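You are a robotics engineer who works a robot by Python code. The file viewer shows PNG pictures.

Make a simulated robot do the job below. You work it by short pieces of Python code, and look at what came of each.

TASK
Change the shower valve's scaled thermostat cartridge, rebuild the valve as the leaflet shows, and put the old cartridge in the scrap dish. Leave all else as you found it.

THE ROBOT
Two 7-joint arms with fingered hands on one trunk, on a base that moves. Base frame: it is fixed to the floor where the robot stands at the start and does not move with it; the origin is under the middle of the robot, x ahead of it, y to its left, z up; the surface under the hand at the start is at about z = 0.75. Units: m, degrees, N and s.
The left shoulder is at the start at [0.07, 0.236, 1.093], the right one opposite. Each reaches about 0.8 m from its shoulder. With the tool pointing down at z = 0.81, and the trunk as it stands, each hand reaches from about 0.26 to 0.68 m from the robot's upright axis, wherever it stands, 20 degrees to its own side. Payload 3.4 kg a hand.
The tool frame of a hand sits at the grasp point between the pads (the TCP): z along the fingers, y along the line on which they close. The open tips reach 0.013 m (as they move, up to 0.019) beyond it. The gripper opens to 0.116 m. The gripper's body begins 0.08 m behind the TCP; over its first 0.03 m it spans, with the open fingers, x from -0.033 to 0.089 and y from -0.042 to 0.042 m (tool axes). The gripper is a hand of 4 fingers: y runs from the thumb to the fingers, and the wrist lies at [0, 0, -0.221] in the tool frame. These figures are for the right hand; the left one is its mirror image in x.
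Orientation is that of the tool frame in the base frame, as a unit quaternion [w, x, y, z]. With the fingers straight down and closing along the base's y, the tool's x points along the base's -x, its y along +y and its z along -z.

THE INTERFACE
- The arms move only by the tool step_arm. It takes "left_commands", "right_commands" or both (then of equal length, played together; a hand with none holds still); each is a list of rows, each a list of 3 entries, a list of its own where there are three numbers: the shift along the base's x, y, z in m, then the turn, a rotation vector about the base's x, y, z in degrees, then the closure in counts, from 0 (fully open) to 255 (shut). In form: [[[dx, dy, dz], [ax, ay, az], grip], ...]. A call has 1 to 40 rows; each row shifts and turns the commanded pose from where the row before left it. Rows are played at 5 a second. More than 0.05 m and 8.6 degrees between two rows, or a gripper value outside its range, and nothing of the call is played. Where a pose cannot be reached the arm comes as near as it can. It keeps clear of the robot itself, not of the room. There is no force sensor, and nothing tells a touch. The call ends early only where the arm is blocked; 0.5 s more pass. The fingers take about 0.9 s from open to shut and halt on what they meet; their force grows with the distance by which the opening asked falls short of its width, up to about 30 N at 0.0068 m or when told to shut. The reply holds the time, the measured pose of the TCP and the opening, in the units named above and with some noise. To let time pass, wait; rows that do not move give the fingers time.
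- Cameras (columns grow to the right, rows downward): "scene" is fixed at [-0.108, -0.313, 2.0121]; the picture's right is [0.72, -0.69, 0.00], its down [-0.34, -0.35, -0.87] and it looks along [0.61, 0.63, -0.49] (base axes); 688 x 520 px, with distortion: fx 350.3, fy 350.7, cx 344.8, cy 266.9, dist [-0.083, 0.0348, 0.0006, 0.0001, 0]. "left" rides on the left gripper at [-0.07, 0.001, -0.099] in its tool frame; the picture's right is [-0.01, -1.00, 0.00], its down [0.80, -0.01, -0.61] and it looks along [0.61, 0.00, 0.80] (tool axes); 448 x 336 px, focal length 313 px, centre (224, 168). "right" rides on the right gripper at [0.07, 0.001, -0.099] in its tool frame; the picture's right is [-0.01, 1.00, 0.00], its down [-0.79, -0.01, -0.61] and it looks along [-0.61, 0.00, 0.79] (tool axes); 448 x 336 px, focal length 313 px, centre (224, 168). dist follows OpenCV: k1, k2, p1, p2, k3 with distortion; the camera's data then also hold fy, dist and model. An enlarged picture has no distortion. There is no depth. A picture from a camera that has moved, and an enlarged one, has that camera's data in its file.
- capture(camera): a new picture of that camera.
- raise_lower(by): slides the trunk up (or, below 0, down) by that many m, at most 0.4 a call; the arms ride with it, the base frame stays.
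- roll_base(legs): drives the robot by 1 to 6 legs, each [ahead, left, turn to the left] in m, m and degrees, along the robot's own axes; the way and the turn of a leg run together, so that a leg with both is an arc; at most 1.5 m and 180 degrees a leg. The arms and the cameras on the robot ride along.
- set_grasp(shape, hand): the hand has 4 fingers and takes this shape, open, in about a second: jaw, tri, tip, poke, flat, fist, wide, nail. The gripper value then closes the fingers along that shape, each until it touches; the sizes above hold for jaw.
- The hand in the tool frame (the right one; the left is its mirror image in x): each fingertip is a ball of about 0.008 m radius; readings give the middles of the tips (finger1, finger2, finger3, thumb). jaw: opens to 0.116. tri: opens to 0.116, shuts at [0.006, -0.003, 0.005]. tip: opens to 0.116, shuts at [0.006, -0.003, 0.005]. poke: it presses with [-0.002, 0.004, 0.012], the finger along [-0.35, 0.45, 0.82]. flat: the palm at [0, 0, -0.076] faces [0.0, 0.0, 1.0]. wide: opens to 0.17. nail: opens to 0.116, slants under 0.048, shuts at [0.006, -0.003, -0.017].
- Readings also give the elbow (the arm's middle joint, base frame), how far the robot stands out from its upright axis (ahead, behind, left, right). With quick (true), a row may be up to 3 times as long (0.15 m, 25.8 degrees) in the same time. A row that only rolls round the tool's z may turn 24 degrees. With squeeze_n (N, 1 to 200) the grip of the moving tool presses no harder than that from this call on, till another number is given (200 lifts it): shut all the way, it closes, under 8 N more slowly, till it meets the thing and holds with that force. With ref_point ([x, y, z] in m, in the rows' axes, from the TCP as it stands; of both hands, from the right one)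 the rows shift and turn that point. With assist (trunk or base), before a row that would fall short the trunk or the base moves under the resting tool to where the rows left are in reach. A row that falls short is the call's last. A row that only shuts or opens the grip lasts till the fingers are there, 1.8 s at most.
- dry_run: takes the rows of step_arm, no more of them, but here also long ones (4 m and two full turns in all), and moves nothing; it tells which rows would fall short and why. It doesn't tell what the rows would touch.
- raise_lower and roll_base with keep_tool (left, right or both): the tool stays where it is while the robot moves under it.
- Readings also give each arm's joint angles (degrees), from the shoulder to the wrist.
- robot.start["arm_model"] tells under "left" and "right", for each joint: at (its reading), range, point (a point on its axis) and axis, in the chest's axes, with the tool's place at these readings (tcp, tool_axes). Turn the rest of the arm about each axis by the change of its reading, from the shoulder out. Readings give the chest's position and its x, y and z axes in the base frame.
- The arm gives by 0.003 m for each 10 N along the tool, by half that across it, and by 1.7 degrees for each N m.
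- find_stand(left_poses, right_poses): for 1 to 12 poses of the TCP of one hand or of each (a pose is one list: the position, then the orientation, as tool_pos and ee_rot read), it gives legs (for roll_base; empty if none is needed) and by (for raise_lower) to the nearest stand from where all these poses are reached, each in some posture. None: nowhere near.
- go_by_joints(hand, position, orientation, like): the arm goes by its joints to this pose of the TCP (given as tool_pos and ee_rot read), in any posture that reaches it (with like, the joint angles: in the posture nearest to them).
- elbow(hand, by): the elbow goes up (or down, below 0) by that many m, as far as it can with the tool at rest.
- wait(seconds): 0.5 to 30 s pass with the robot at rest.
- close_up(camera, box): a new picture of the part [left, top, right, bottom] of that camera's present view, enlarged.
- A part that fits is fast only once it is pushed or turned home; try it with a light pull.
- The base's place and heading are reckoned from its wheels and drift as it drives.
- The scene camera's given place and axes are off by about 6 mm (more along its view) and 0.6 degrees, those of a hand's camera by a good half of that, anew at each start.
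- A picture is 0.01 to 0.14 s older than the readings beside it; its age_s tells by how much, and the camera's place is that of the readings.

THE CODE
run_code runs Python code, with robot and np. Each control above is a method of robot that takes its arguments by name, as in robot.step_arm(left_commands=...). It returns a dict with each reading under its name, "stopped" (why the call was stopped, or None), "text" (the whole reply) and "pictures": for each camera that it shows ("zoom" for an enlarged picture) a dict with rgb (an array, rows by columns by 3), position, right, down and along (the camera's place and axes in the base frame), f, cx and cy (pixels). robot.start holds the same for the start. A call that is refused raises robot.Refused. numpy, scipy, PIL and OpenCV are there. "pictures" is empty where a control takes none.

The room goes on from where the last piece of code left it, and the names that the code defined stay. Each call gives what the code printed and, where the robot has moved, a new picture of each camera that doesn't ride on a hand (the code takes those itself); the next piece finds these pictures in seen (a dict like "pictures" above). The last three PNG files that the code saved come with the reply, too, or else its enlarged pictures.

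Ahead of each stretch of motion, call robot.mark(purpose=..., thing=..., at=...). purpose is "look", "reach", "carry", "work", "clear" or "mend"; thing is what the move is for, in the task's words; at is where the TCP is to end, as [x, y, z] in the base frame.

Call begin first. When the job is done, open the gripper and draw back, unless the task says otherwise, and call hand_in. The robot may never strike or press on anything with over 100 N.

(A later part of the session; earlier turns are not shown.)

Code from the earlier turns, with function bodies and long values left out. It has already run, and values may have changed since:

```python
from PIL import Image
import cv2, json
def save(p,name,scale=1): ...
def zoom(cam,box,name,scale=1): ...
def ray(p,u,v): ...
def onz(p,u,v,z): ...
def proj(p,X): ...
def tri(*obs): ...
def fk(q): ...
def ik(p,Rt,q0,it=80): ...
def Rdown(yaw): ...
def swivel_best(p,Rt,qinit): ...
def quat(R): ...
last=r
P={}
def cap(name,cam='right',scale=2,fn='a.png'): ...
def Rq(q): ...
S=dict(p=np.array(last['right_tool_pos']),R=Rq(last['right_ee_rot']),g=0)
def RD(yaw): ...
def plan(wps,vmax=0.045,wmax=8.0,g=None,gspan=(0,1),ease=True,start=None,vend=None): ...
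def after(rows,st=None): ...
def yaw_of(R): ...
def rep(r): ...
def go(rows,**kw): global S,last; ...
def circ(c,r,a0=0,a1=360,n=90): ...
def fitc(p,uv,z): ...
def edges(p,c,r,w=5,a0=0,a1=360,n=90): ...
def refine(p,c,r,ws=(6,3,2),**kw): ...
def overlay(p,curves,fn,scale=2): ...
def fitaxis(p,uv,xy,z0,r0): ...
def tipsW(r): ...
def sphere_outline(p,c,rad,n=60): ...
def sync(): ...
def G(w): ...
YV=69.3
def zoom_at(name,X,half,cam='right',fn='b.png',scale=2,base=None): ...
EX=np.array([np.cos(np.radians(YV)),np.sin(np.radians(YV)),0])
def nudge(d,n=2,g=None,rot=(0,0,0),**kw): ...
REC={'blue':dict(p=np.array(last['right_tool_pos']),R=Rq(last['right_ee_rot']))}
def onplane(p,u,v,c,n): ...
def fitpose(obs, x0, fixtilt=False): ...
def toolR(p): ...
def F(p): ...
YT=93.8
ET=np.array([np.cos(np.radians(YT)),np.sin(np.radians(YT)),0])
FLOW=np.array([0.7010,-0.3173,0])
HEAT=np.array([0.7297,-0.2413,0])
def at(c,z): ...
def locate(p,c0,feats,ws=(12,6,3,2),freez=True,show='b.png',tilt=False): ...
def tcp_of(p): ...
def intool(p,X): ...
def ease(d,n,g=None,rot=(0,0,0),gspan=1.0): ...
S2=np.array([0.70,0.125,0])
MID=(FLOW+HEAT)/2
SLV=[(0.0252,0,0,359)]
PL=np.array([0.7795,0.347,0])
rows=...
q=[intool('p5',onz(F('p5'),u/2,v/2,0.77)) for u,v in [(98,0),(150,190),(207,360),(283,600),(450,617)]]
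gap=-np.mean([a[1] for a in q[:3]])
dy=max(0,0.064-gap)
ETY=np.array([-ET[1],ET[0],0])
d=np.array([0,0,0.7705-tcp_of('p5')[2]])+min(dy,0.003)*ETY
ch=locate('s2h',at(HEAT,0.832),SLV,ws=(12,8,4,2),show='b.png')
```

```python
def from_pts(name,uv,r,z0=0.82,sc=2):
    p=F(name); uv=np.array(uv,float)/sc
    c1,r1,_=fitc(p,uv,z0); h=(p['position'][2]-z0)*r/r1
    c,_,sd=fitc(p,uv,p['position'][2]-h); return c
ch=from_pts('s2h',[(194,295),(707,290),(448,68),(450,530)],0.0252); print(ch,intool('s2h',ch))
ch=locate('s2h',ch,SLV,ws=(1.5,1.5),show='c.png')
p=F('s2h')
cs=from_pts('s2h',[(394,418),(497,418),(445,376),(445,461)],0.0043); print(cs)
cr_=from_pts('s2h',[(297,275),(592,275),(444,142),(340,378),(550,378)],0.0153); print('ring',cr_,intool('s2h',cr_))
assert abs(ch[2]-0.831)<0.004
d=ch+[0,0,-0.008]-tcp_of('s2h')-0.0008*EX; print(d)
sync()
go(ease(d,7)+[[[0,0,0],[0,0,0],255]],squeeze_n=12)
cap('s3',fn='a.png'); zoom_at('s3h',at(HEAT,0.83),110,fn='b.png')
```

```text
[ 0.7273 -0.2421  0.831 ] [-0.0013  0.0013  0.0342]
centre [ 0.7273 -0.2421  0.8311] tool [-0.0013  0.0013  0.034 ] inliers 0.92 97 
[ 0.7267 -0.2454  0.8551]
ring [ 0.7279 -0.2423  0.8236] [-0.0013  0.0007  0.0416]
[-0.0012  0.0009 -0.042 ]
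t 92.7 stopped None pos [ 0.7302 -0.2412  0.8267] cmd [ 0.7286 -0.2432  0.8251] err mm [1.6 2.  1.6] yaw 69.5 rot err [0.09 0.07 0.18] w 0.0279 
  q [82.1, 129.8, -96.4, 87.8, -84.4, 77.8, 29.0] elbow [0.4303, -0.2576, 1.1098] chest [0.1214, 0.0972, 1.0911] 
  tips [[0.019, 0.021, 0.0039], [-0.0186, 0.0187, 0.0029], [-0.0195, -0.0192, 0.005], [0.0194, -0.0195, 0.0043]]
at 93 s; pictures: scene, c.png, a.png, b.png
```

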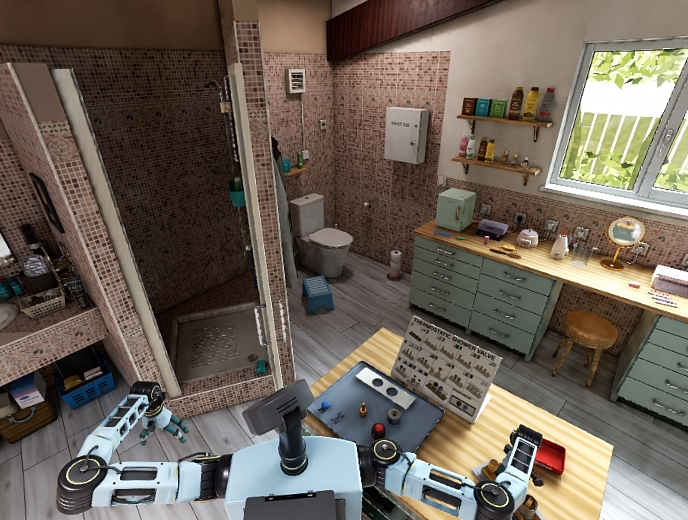

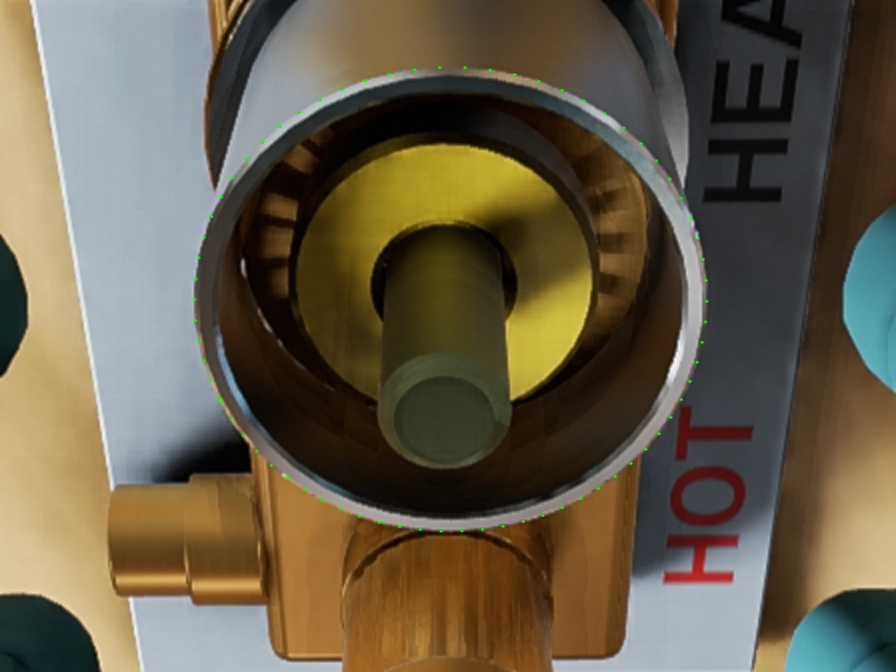

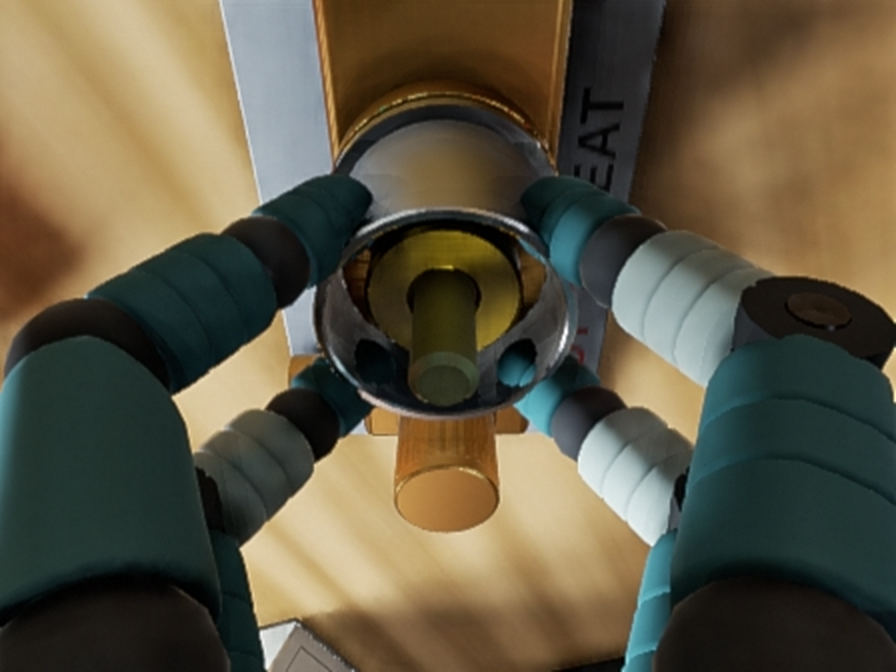

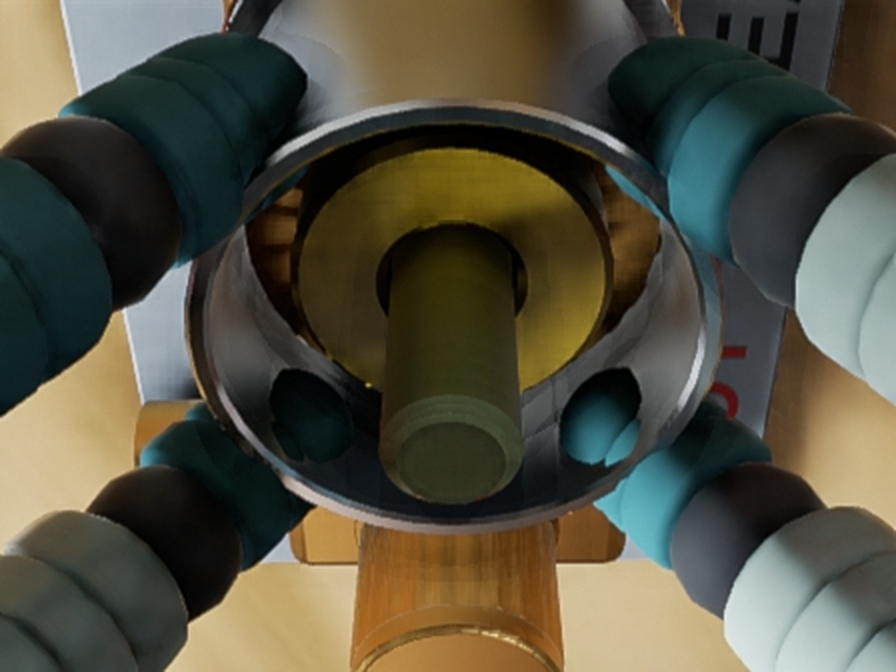

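```python
robot.mark(purpose='work',thing='sleeve on HEAT',at=list(at(HEAT,0.90)))
sync()
gs=G(0.0315)
go([[[0,0,0],[0,0,0],gs]])
zoom_at('s4h',at(HEAT,0.83),110,fn='a.png')
REC['sleeve']=dict(tcp=tcp_of('s4h'),read=np.array(last['right_tool_pos']))
go([[[0,0,d],[0,0,0],gs] for d in (0.002,0.003,0.005,0.007,0.007,0.004)])
cap('s5',fn='b.png'); zoom_at('s5h',at(HEAT,0.86),110,fn='c.png')
```

```text
t 93.3 stopped None pos [ 0.73   -0.2407  0.8262] cmd [ 0.7302 -0.2412  0.8267] err mm [-0.2  0.5 -0.5] yaw 69.5 rot err [0.09 0.07 0.18] w 0.0303 
  q [82.1, 129.9, -96.5, 87.9, -84.5, 77.7, 29.1] elbow [0.4303, -0.2576, 1.1098] chest [0.1213, 0.0973, 1.0912] 
  tips [[0.0185, 0.0229, 0.0033], [-0.0185, 0.0214, 0.0036], [-0.0184, -0.0209, 0.0044], [0.0187, -0.0215, 0.0033]]
t 95.1 stopped None pos [ 0.7308 -0.2397  0.8556] cmd [ 0.7302 -0.2412  0.8547] err mm [0.6 1.5 0.9] yaw 69.5 rot err [0.03 0.16 0.18] w 0.0304 
  q [80.1, 130.7, -91.2, 88.5, -83.3, 81.6, 29.2] elbow [0.4307, -0.2569, 1.1166] chest [0.1213, 0.0974, 1.0911] 
  tips [[0.0185, 0.0229, 0.0033], [-0.0185, 0.0214, 0.0036], [-0.0184, -0.0209, 0.0044], [0.0207, -0.021, 0.0046]]
at 95 s; pictures: scene, a.png, b.png, c.png
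```

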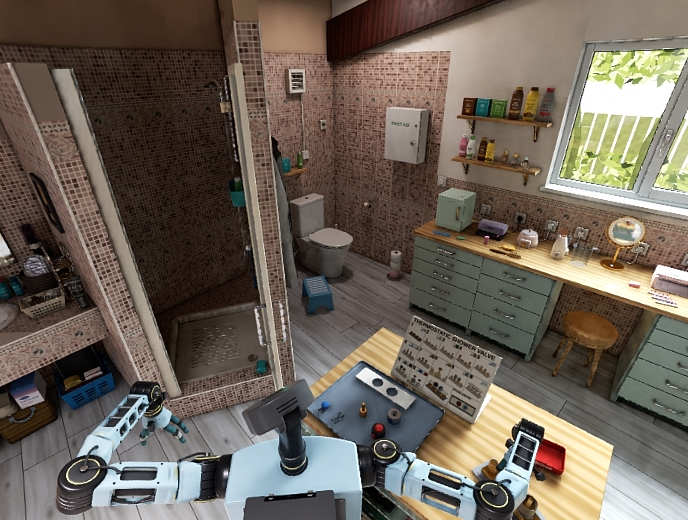

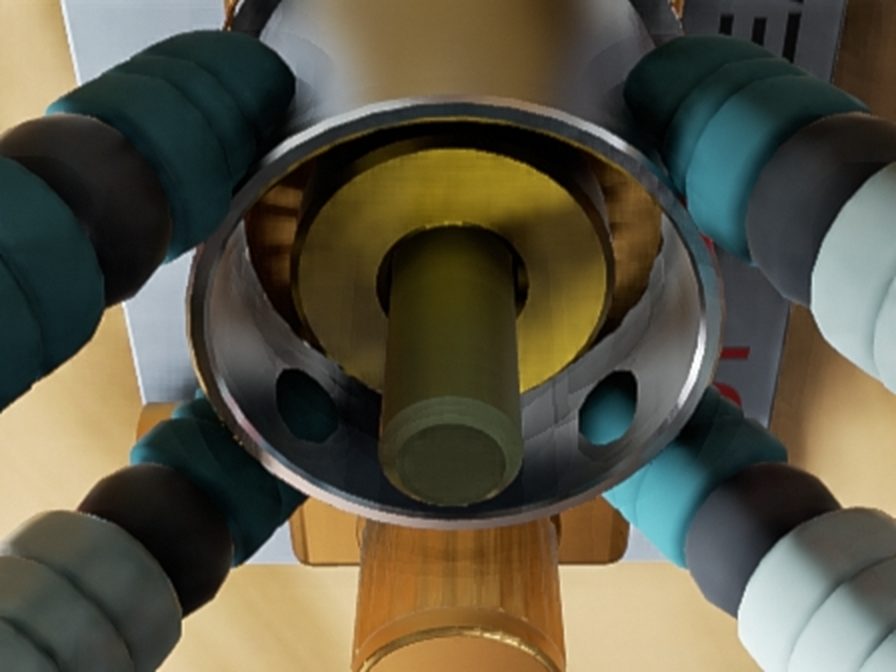

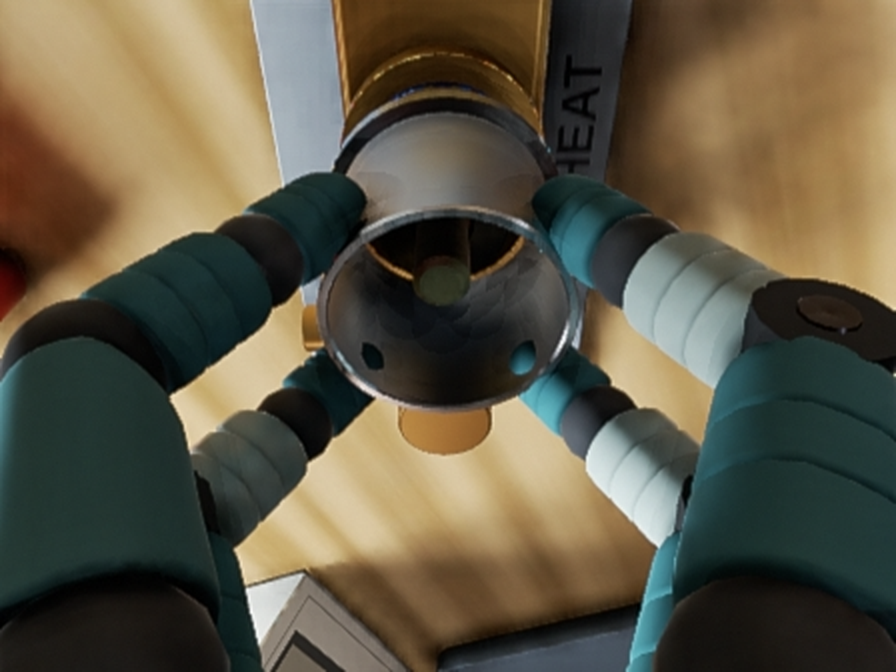

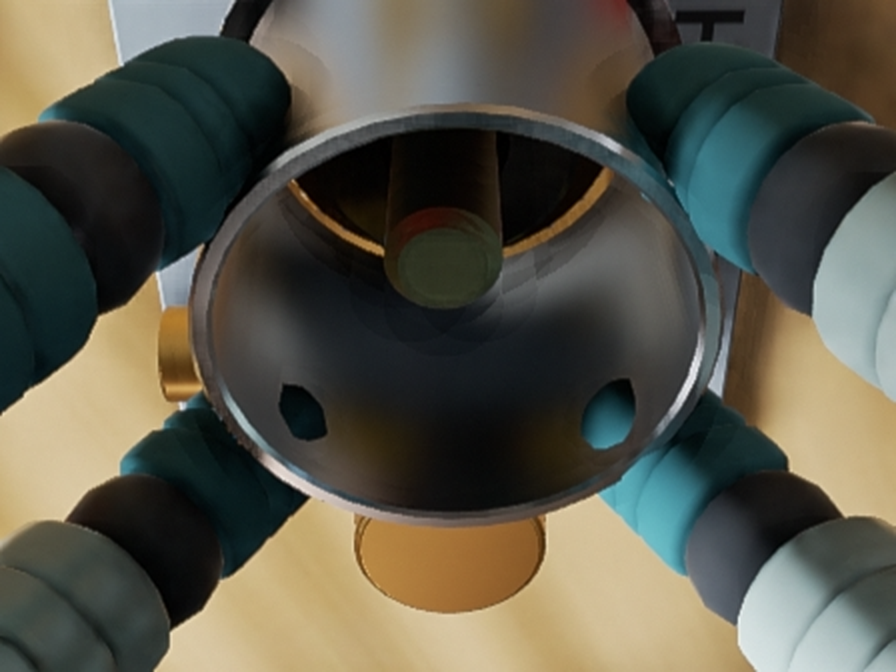

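```python
overlay(F('s2'),[circ(at(ch,z_),r_) for z_,r_ in [(0.790,0.028)]],'x.png',2)
im=cv2.resize(P['s2']['rgb'][10:110,160:290].astype(np.uint8),None,fx=8,fy=8,interpolation=cv2.INTER_CUBIC); Image.fromarray(im).save('a.png')
zs=P['v_sleeve']
cs_=from_pts('v_sleeve',[(381,350),(428,294),(549,410),(500,452)],0.0252,sc=1.6) if False else None
c0,r0,_=fitc(zs,np.array([(381,345),(428,294),(549,410),(505,451)])/1.6,0.8315); print(c0,r0)
print('flange',fitaxis(zs,np.array([(341,410),(357,470),(400,520),(455,541),(500,532),(527,495)])/1.6,c0,0.79,0.028))
print('boss foot',fitaxis(zs,np.array([(333,440),(360,505),(410,548),(460,560),(505,545)])/1.6,c0,0.78,0.03))
overlay(zs,[circ(c0,r0)],'b.png',2.4)
```

```text
[ 0.7453 -0.2346  0.8315] 0.02495364101669435
flange (array([0.7858, 0.0285]), array([-0.46, -0.42,  0.77,  0.03, -0.5 ,  0.6 ]))
boss foot (array([0.775 , 0.0286]), array([-0.42, -0.15,  0.34, -0.19,  0.42]))
at 95 s; pictures: x.png, a.png, b.png
```

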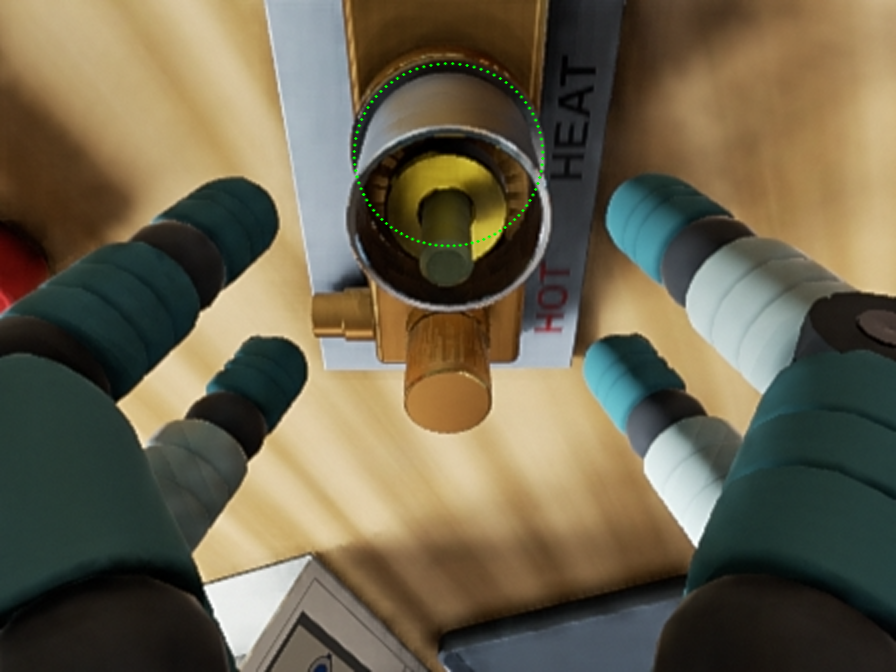

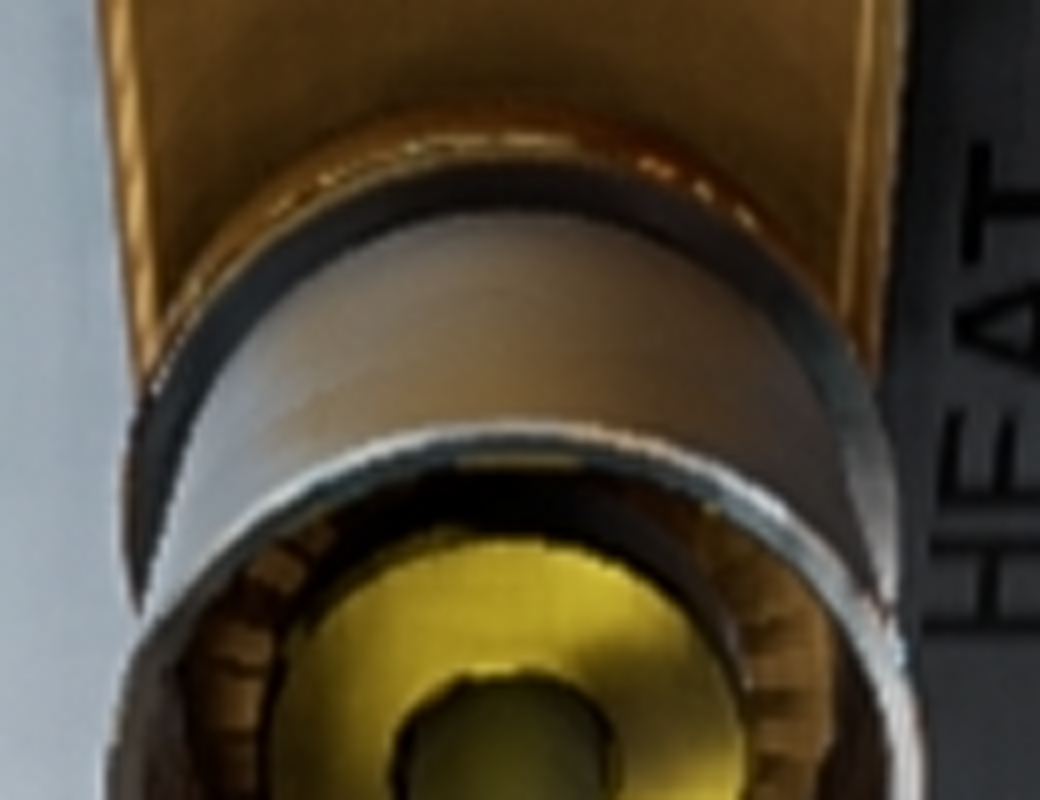

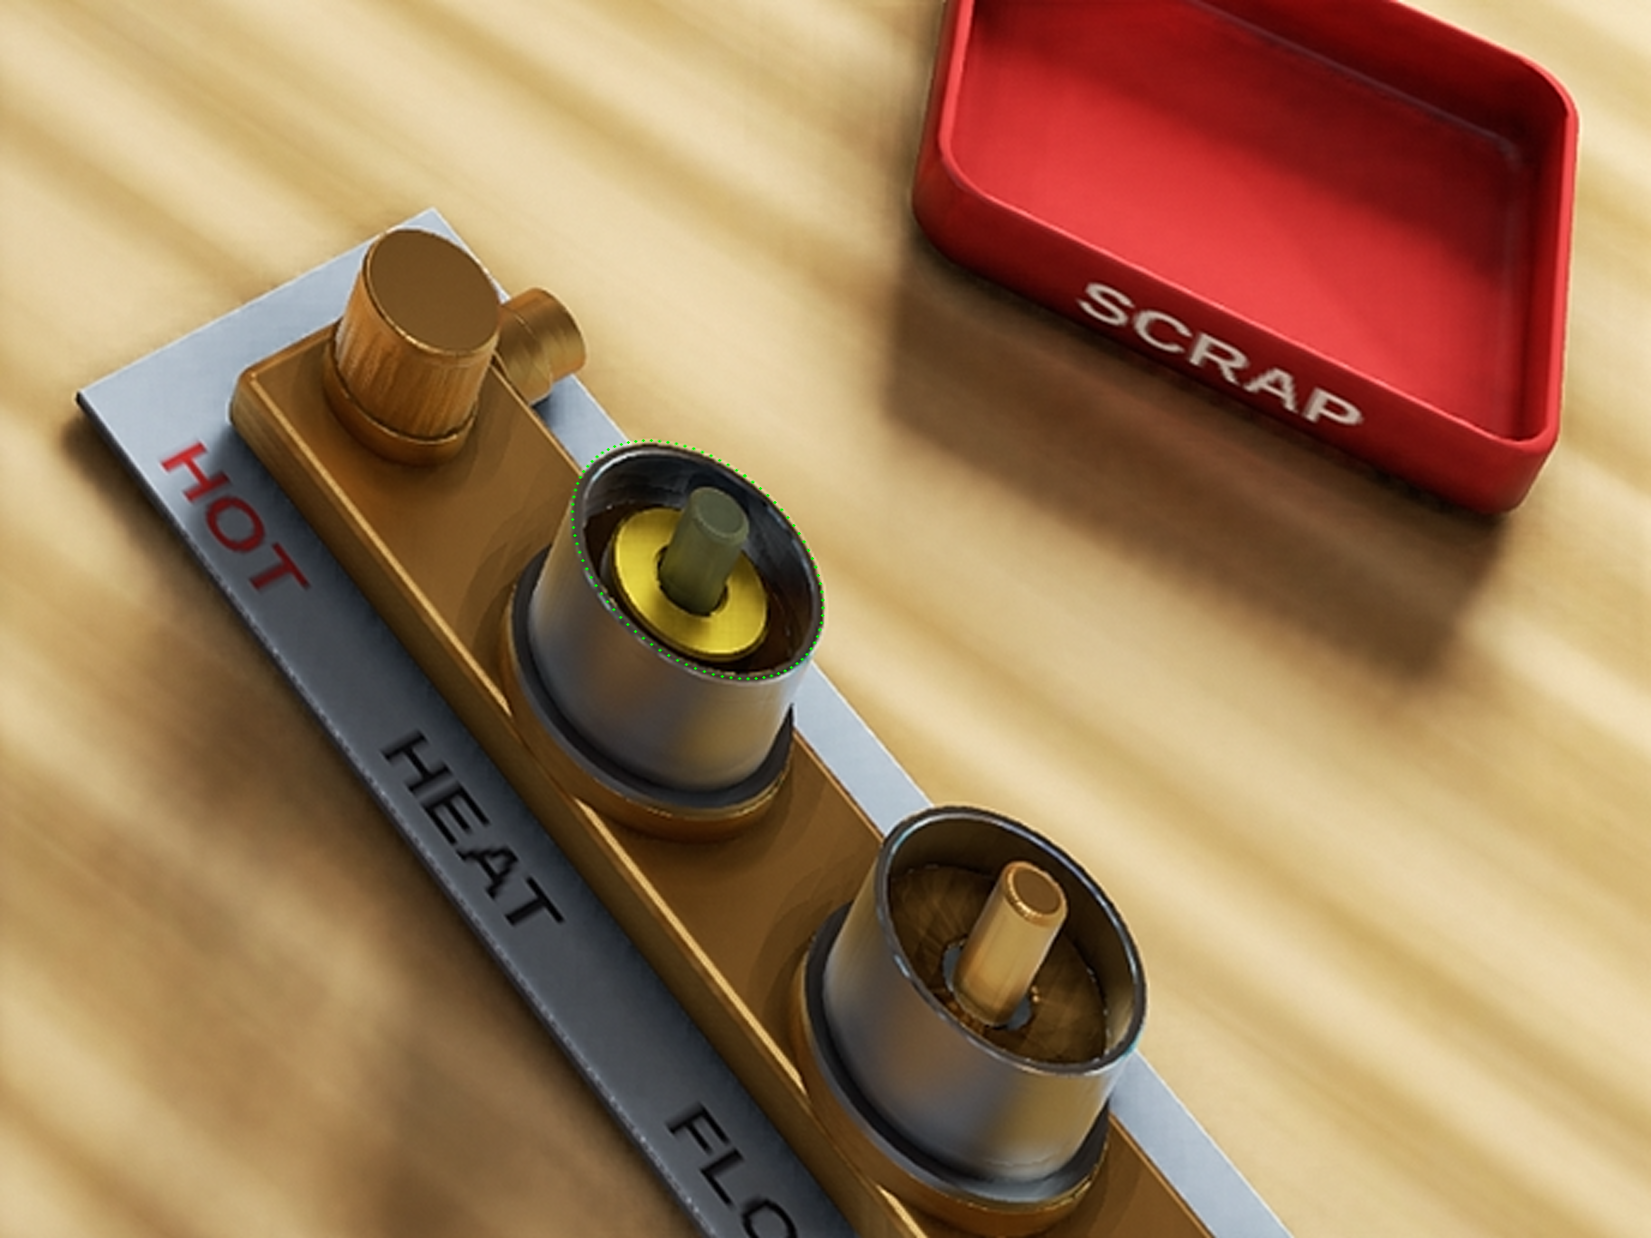

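```python
c=from_pts('s5h',[(188,315),(725,315),(455,102),(455,526)],0.0252,z0=0.86); c=locate('s5h',c,SLV,ws=(1.5,1.5),show=None)
zt=intool('s5h',c)[2]+0.0455; zc_=0.757+zt; print(zc_)
robot.mark(purpose='carry',thing='sleeve',at=list(at(S2,zc_)))
sync()
rows=[[[0,0,d],[0,0,0],gs] for d in (0.008,0.018,0.02)]
rows+=plan([(at(HEAT,0.908)+0.04*EX,RD(72)),([0.715,-0.03,0.89],RD(82)),(at(S2,0.845)+[0.003,-0.015,0],RD(92)),(at(S2,zc_+0.011),RD(YT))],vmax=0.042,start=after(rows))
rows+=[[[0,0,d],[0,0,0],gs] for d in (-0.005,-0.004,-0.0025)]
go(rows)
cap('s6',fn='a.png')
P['v_ring']=zoom('scene',[484,460,540,502],'b.png',1.6)
zoom_at('s6s',at(S2,0.78)+[0.012,0.01,0],24,cam='scene',fn='c.png',scale=1.4)
```

```text
centre [ 0.7283 -0.2388  0.8598] tool [-0.0008  0.001  -0.0057] inliers 0.83 46 
0.7967740580246967
t 99.9 stopped None pos [0.6986 0.1244 0.7946] cmd [0.7    0.125  0.7963] err mm [-1.4 -0.6 -1.7] yaw 93.8 rot err [0.32 0.01 0.01] w 0.0313 
  q [67.0, 90.9, -81.0, 110.2, -94.5, 76.5, 67.6] elbow [0.5776, -0.1495, 1.0877] chest [0.1208, 0.0981, 1.0939] 
  tips [[0.0185, 0.0229, 0.0033], [-0.0187, 0.0215, 0.0027], [-0.019, -0.0212, 0.0029], [0.0188, -0.0223, 0.0035]]
at 100 s; pictures: scene, a.png, b.png, c.png
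```

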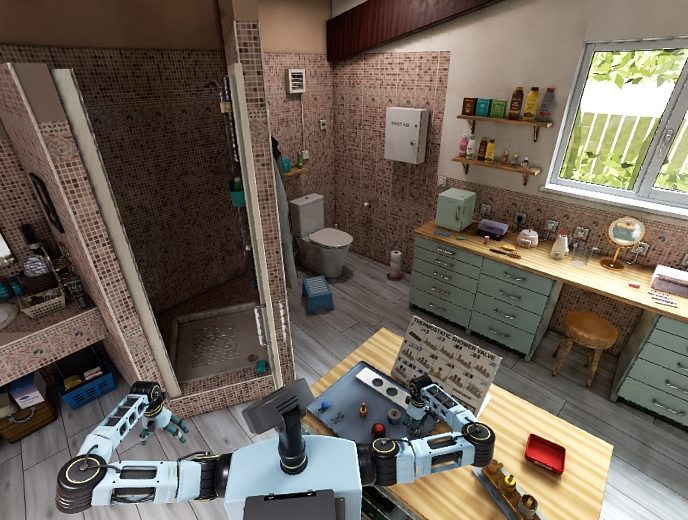

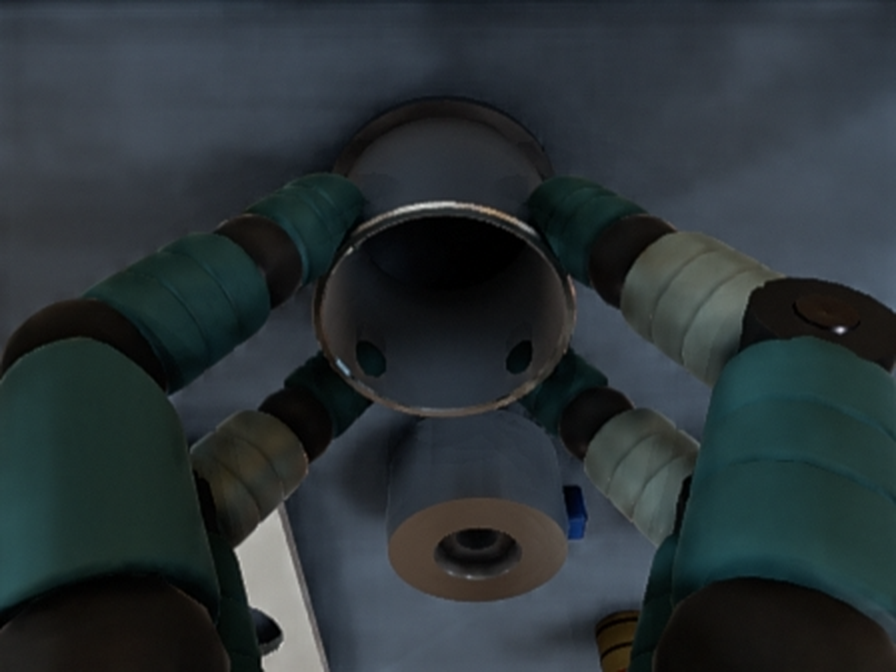

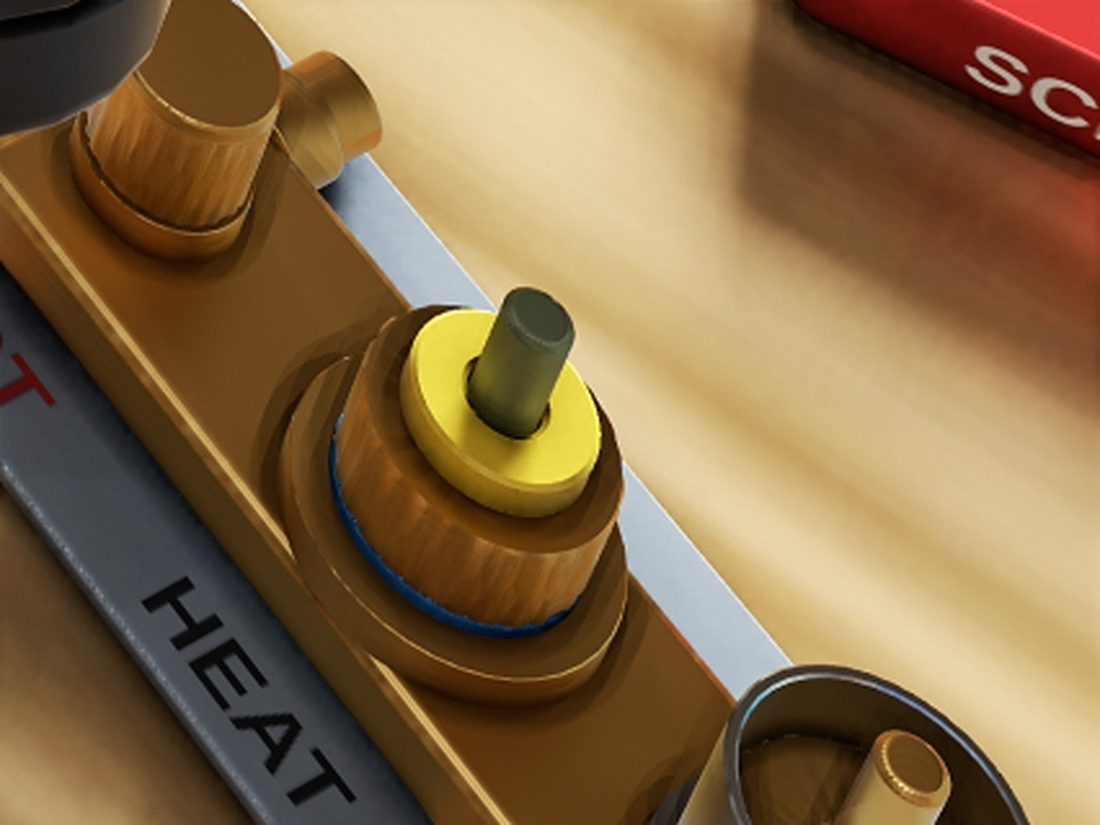

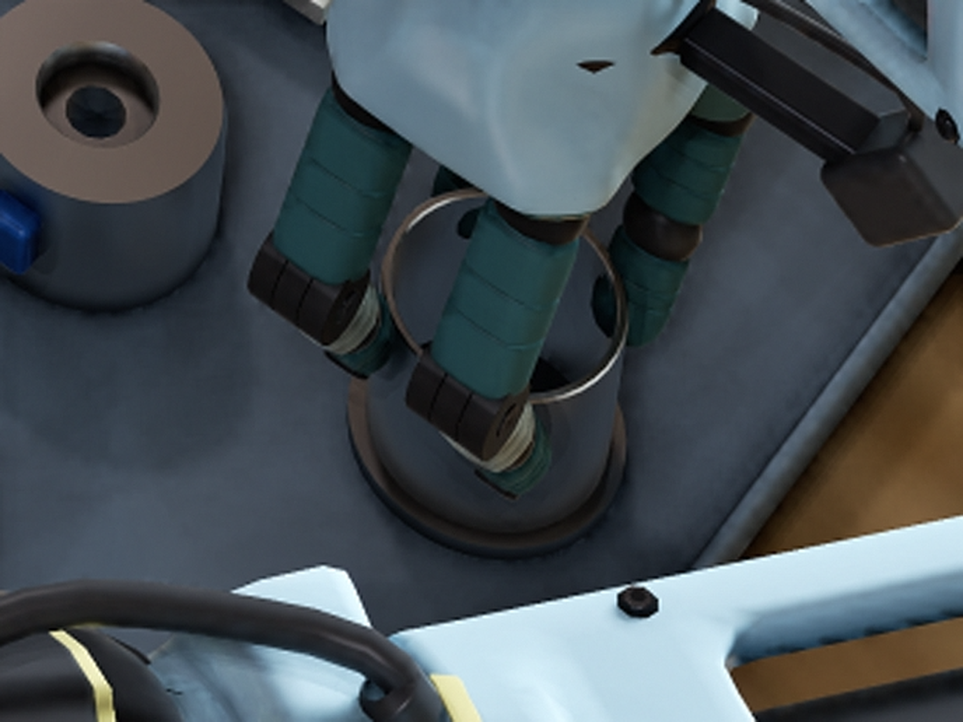

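```python
c=from_pts('s6',[(313,315),(576,315),(444,200),(444,416)],0.0252,z0=0.80); print(c,intool('s6',c))
robot.mark(purpose='clear',thing='sleeve',at=list(at(S2,0.86)))
go([[[0,0,0],[0,0,0],G(0.058)]])
cap('s7',fn='b.png')
go(plan([(at(S2,0.835),RD(YT)),([0.71,0.06,0.875],RD(88))],g=G(0.075),gspan=(0.4,1)))
robot.mark(purpose='reach',thing='yellow stop ring',at=list(at(HEAT,0.83)))
r=robot.set_grasp(shape='tri',hand='right'); last=r; S['g']=0; rep(r)
cap('tri0',fn='a.png')
```

```text
[0.6984 0.1247 0.8021] [ 0.0002  0.0004 -0.0074]
t 100.9 stopped None pos [0.6986 0.1243 0.7945] cmd [0.7    0.125  0.7963] err mm [-1.4 -0.7 -1.8] yaw 93.8 rot err [0.16 0.01 0.01] w 0.0584 
  q [67.0, 90.9, -81.0, 110.2, -94.6, 76.6, 67.6] elbow [0.5776, -0.1495, 1.0877] chest [0.1208, 0.098, 1.0939] 
  tips [[0.0183, 0.038, 0.004], [-0.0193, 0.0361, 0.0051], [-0.0192, -0.038, 0.0051], [0.0192, -0.0377, 0.0029]]
t 102.2 stopped None pos [0.7104 0.0608 0.874 ] cmd [0.71  0.06  0.875] err mm [ 0.4  0.8 -1. ] yaw 88.1 rot err [0.24 0.08 0.06] w 0.0733 
  q [73.6, 104.1, -75.4, 113.6, -86.9, 87.0, 63.2] elbow [0.5375, -0.1945, 1.1109] chest [0.1206, 0.0989, 1.0909] 
  tips [[0.0183, 0.0456, 0.0035], [-0.0186, 0.0449, 0.0053], [-0.0188, -0.0453, 0.005], [0.019, -0.0451, 0.0042]]
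t 103.1 stopped None pos [0.7103 0.0604 0.8744] cmd [0.71  0.06  0.875] err mm [ 0.3  0.4 -0.6] yaw 88.1 rot err [0.24 0.08 0.06] w 0.1152 
  q [73.6, 104.2, -75.4, 113.6, -86.9, 87.1, 63.2] elbow [0.5375, -0.1945, 1.1109] chest [0.1206, 0.0988, 1.0909] 
  tips [[0.0197, 0.0652, 0.0046], [-0.0179, 0.0647, 0.0054], [-0.0194, -0.0651, 0.005], [0.0183, -0.0649, 0.0056]]
at 103 s; pictures: scene, b.png, a.png
```

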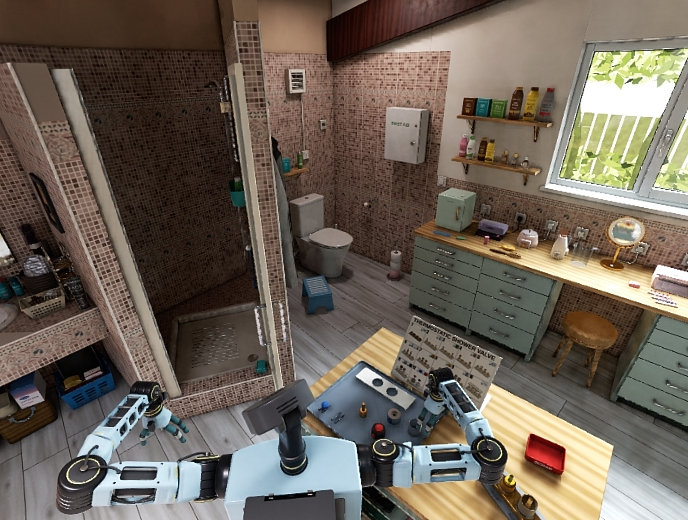

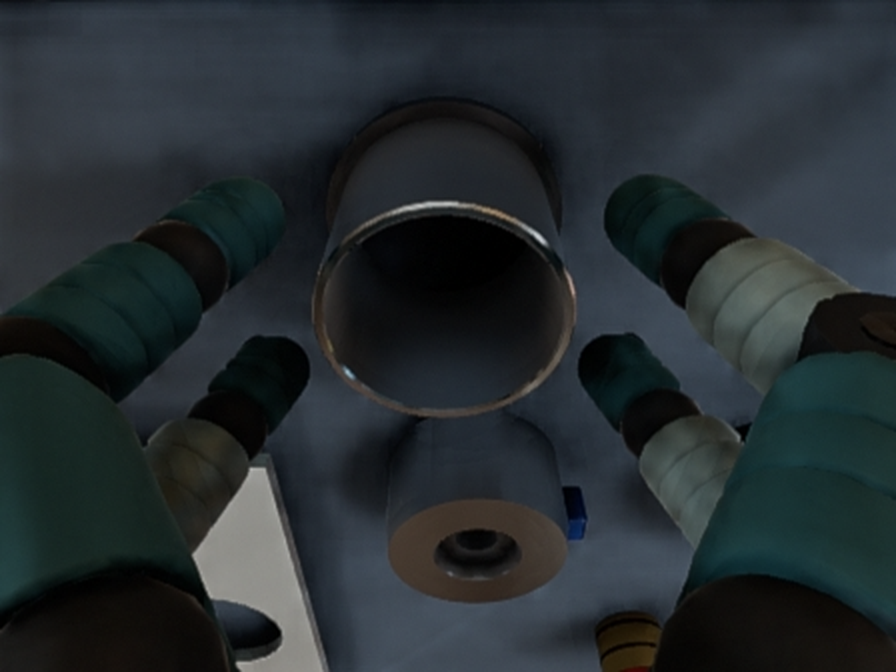

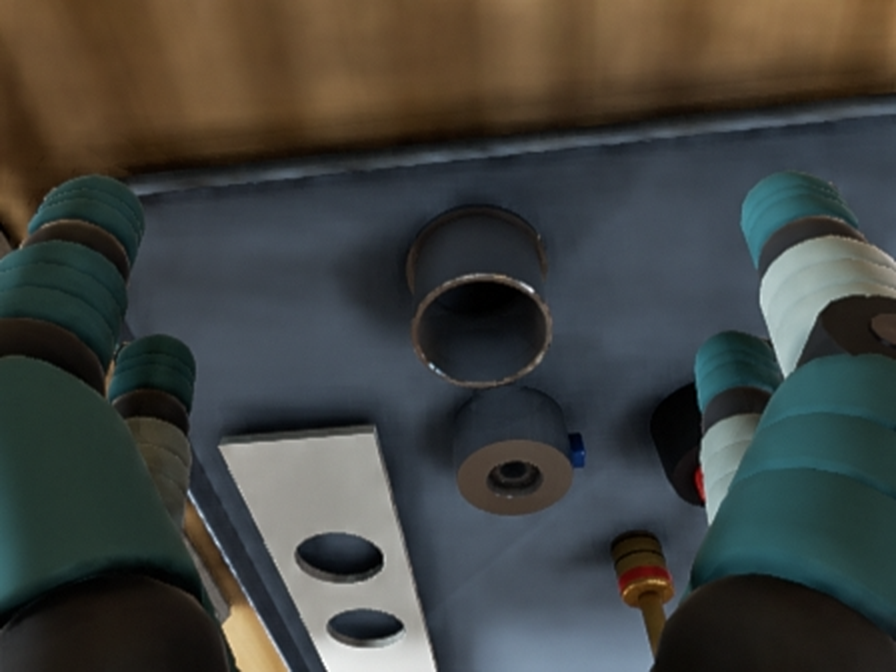

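```python
REC['sleeve_rest']=c.copy()
HEAT=np.array([0.7287,-0.2415,0])
def tcp_for(c,z,off,yaw): return at(c,z)-RD(yaw).apply([off[0],off[1],0])
sync()
go(plan([(tcp_for(HEAT,0.885,(0.005,-0.003),YV)+0.05*EX,RD(71)),(tcp_for(HEAT,0.862,(0.005,-0.003),YV),RD(YV))],g=G(0.048),gspan=(0,0.8)))
cap('g1',fn='a.png'); zoom_at('g1h',at(HEAT,0.82),80,fn='b.png')
```

```text
t 105.4 stopped None pos [ 0.728  -0.2373  0.8632] cmd [ 0.7277 -0.2358  0.862 ] err mm [ 0.3 -1.5  1.2] yaw 69.4 rot err [0.35 0.1  0.08] w 0.0462 
  q [79.1, 131.5, -90.0, 89.4, -82.2, 81.9, 29.3] elbow [0.4218, -0.2559, 1.1225] chest [0.1197, 0.0967, 1.0944] 
  tips [[0.0188, 0.0296, 0.0037], [-0.0188, 0.03, 0.005], [-0.0191, -0.0305, 0.0041], [0.0196, -0.0316, 0.0047]]
at 105 s; pictures: scene, a.png, b.png
```

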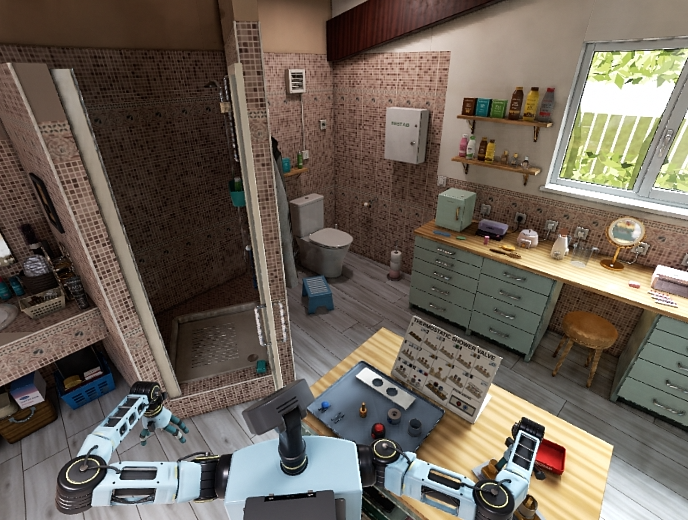

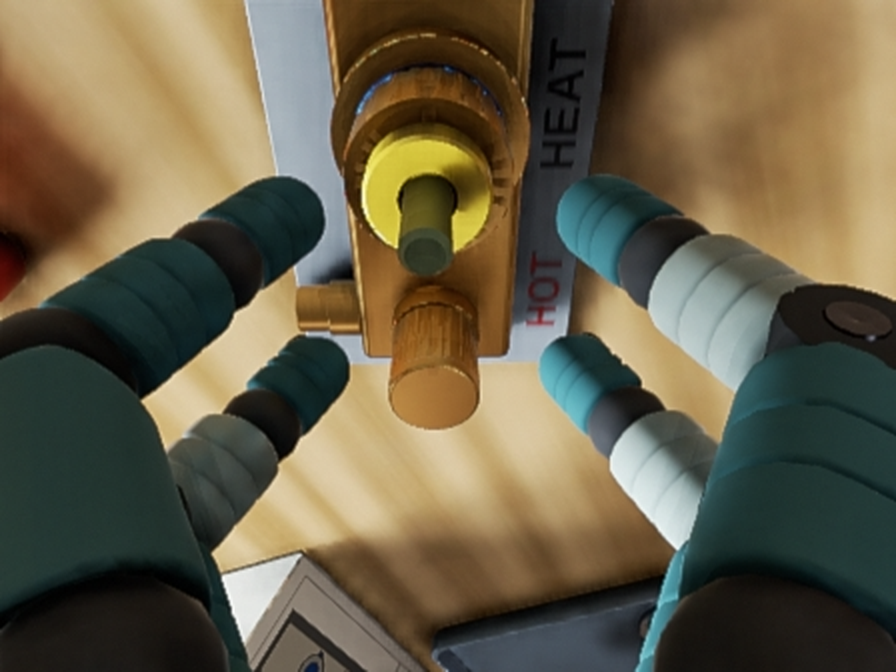

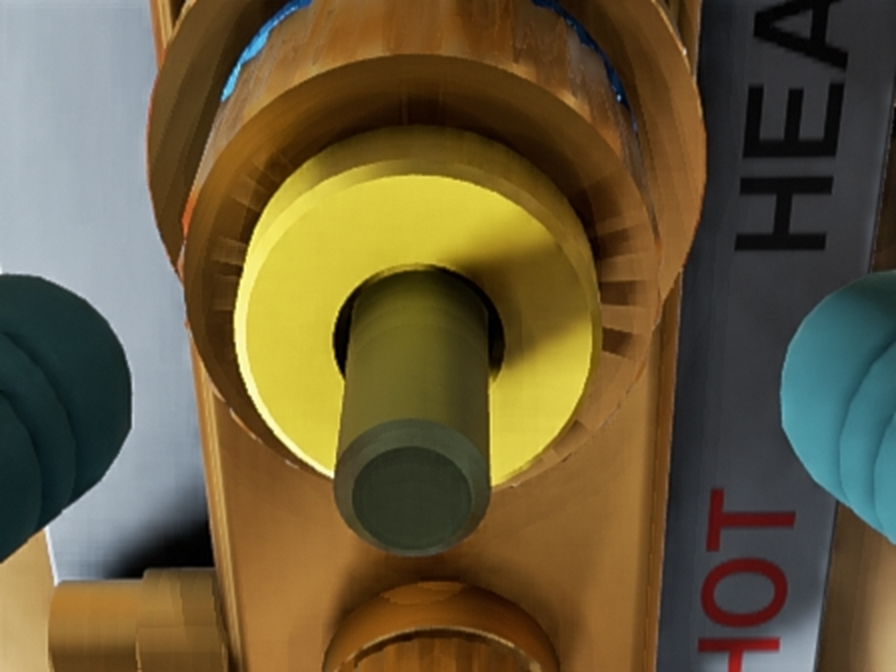

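```python
c=from_pts('g1h',[(246,333),(590,333),(418,174),(310,455),(525,458)],0.0153); 
cr_=locate('g1h',c,[(0.0153,0,100,400)],ws=(2,1.5),show=None)
p=F('g1h')
for n,uv in dict(ring_side_top=[(234,325),(602,325),(418,160)],ring_foot=[(418,125),(300,168),(535,165),(245,250),(592,250)],nut_top=[(184,280),(660,280),(420,54),(290,460),(560,460)],boss=[(147,150),(706,150),(180,270),(670,300)],stem_flat=[(352,497),(472,497),(412,446),(412,548)],stem_out=[(334,485),(492,485),(412,418)]).items():
    print(n,*fitaxis(p,np.array(uv)/2,cr_,0.83 if 'stem' not in n else 0.85,0.02 if 'stem' not in n else 0.005))
print('nut free',fitc(p,np.array([(184,280),(660,280),(420,54),(290,460),(560,460)])/2,0.8145))
# new cartridge from scene zoom and hand zoom
p=F('t1z')
cb_,rb_,_=fitc(p,np.array([(583,440),(712,440),(648,383),(610,490)])/2,0.793); print('new body top',cb_,rb_)
print(fitaxis(p,np.array([(643,528),(700,528),(671,502),(671,553)])/2,cb_,0.83,0.005))
print(fitaxis(p,np.array([(574,395),(640,333),(595,352),(685,352)])/2,cb_,0.76,0.014))
```

```text
centre [ 0.7299 -0.2419  0.8223] tool [ 0.0034 -0.0039  0.039 ] inliers 1.0 97 
ring_side_top [0.8217 0.0163] [ 0.1  -0.11  0.01]
ring_foot [0.814  0.0166] [ 0.03 -0.04  0.03  0.14 -0.16]
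nut_top [0.8119 0.022 ] [ 0.03  0.13 -0.08 -0.06 -0.02]
boss [0.7827 0.0296] [ 0.04 -0.02 -0.45  0.44]
stem_flat [0.8489 0.0045] [ 0.04  0.05 -0.05 -0.05]
stem_out [0.8475 0.0061] [-0.05  0.06 -0.01]
nut free (array([ 0.7293, -0.2429,  0.8145]), np.float64(0.021664967999393332), np.float64(6.6219477829778e-05))
new body top [0.6079 0.3156 0.793 ] 0.014231190143460816
(array([0.8332, 0.0058]), array([-0.24,  0.2 ,  0.09, -0.05]))
(array([0.766 , 0.0148]), array([-0.25,  0.17, -0.25,  0.33]))
at 105 s; pictures: none, as the robot has not moved
```

```python
GC=np.array([-0.0007,0.0002,0])
def delta(pic,c,ztool,gc=None):
    gc=GC if gc is None else gc
    return np.array(c)-toolR(F(pic))@np.array([gc[0],gc[1],ztool])-tcp_of(pic)
d=delta('g1h',cr_,0.0053); print(d)
sync()
rows=ease(d,7,g=G(0.029),gspan=0.7)
for i,rw in enumerate(rows):   # lateral part early
    k=[0.2,0.4,0.4,0,0,0,0][i]; rw[0][0]=d[0]*k; rw[0][1]=d[1]*k
go(rows)
zoom_at('g2h',at(HEAT,0.825),100,fn=None)
cr_=locate('g2h',cr_,[(0.0153,0,130,370)],ws=(8,5,3,2),show='b.png')
```

```text
[ 0.0024 -0.005  -0.0338]
t 107.5 stopped None pos [ 0.7282 -0.2409  0.8274] cmd [ 0.7304 -0.2423  0.8294] err mm [-2.2  1.4 -2. ] yaw 69.4 rot err [0.35 0.1  0.08] w 0.0279 
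  q [83.3, 130.0, -97.8, 87.5, -84.6, 77.2, 28.6] elbow [0.4338, -0.2575, 1.1135] chest [0.1211, 0.0983, 1.0987] 
  tips [[0.0197, 0.0223, 0.0059], [-0.0191, 0.0235, 0.0048], [-0.0199, -0.0219, 0.0044], [0.0185, -0.0226, 0.0052]]
centre [ 0.7286 -0.244   0.8248] tool [-0.     -0.0011 -0.0001] inliers 0.8 59
at 107 s; pictures: scene, b.png
```

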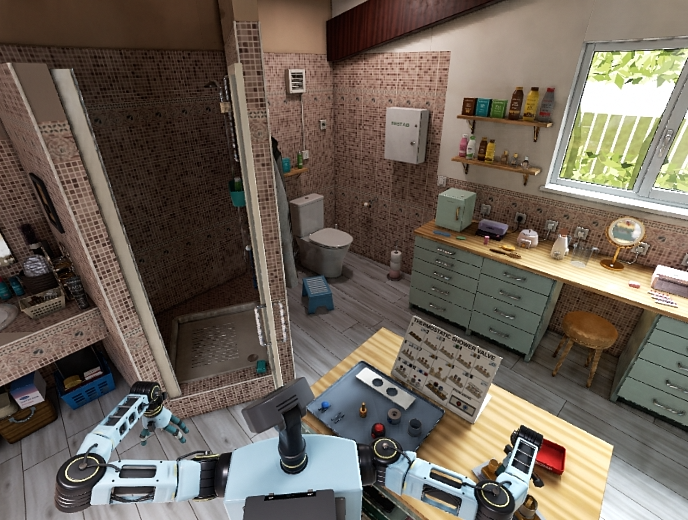

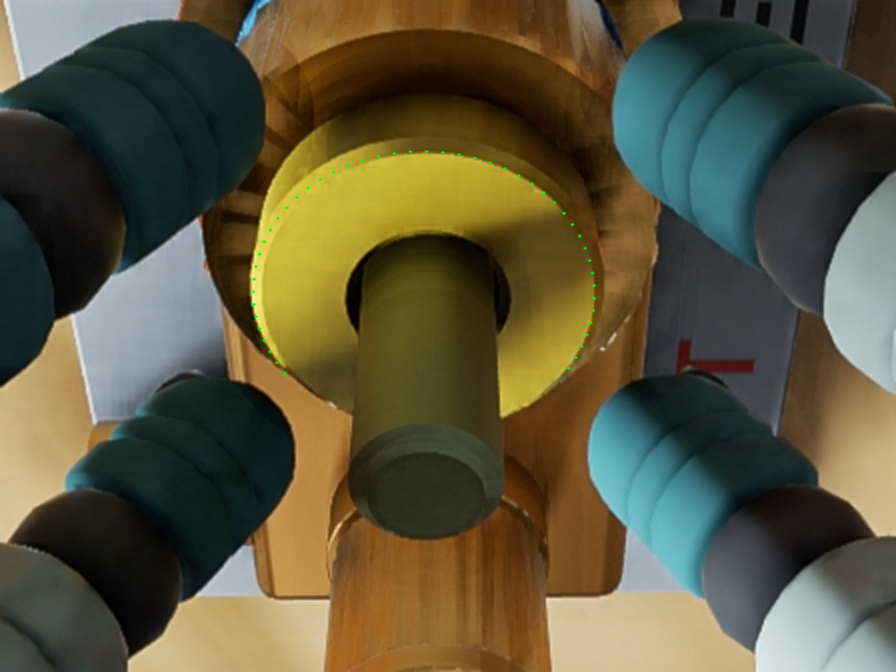

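```python
c=from_pts('g2h',[(263,290),(594,290),(428,151),(310,385),(548,385)],0.0153); print(intool('g2h',c))
RF=[(0.0153,0,130,370),(0.0061,0.0252,0,359),(0.022,-0.0104,215,285)]
locate('g1h',from_pts('g1h',[(246,333),(590,333),(418,174),(310,455),(525,458)],0.0153),RF,ws=(2,1.5),show='a.png')
cr_=locate('g2h',c,RF,ws=(2,1.5),show='b.png')
```

```text
[-0.0017 -0.0007  0.003 ]
centre [ 0.7299 -0.2418  0.8222] tool [ 0.0033 -0.0039  0.0391] inliers 0.99 200 
centre [ 0.7288 -0.2423  0.822 ] tool [-0.0016 -0.0008  0.0027] inliers 0.94 209
at 107 s; pictures: a.png, b.png
```

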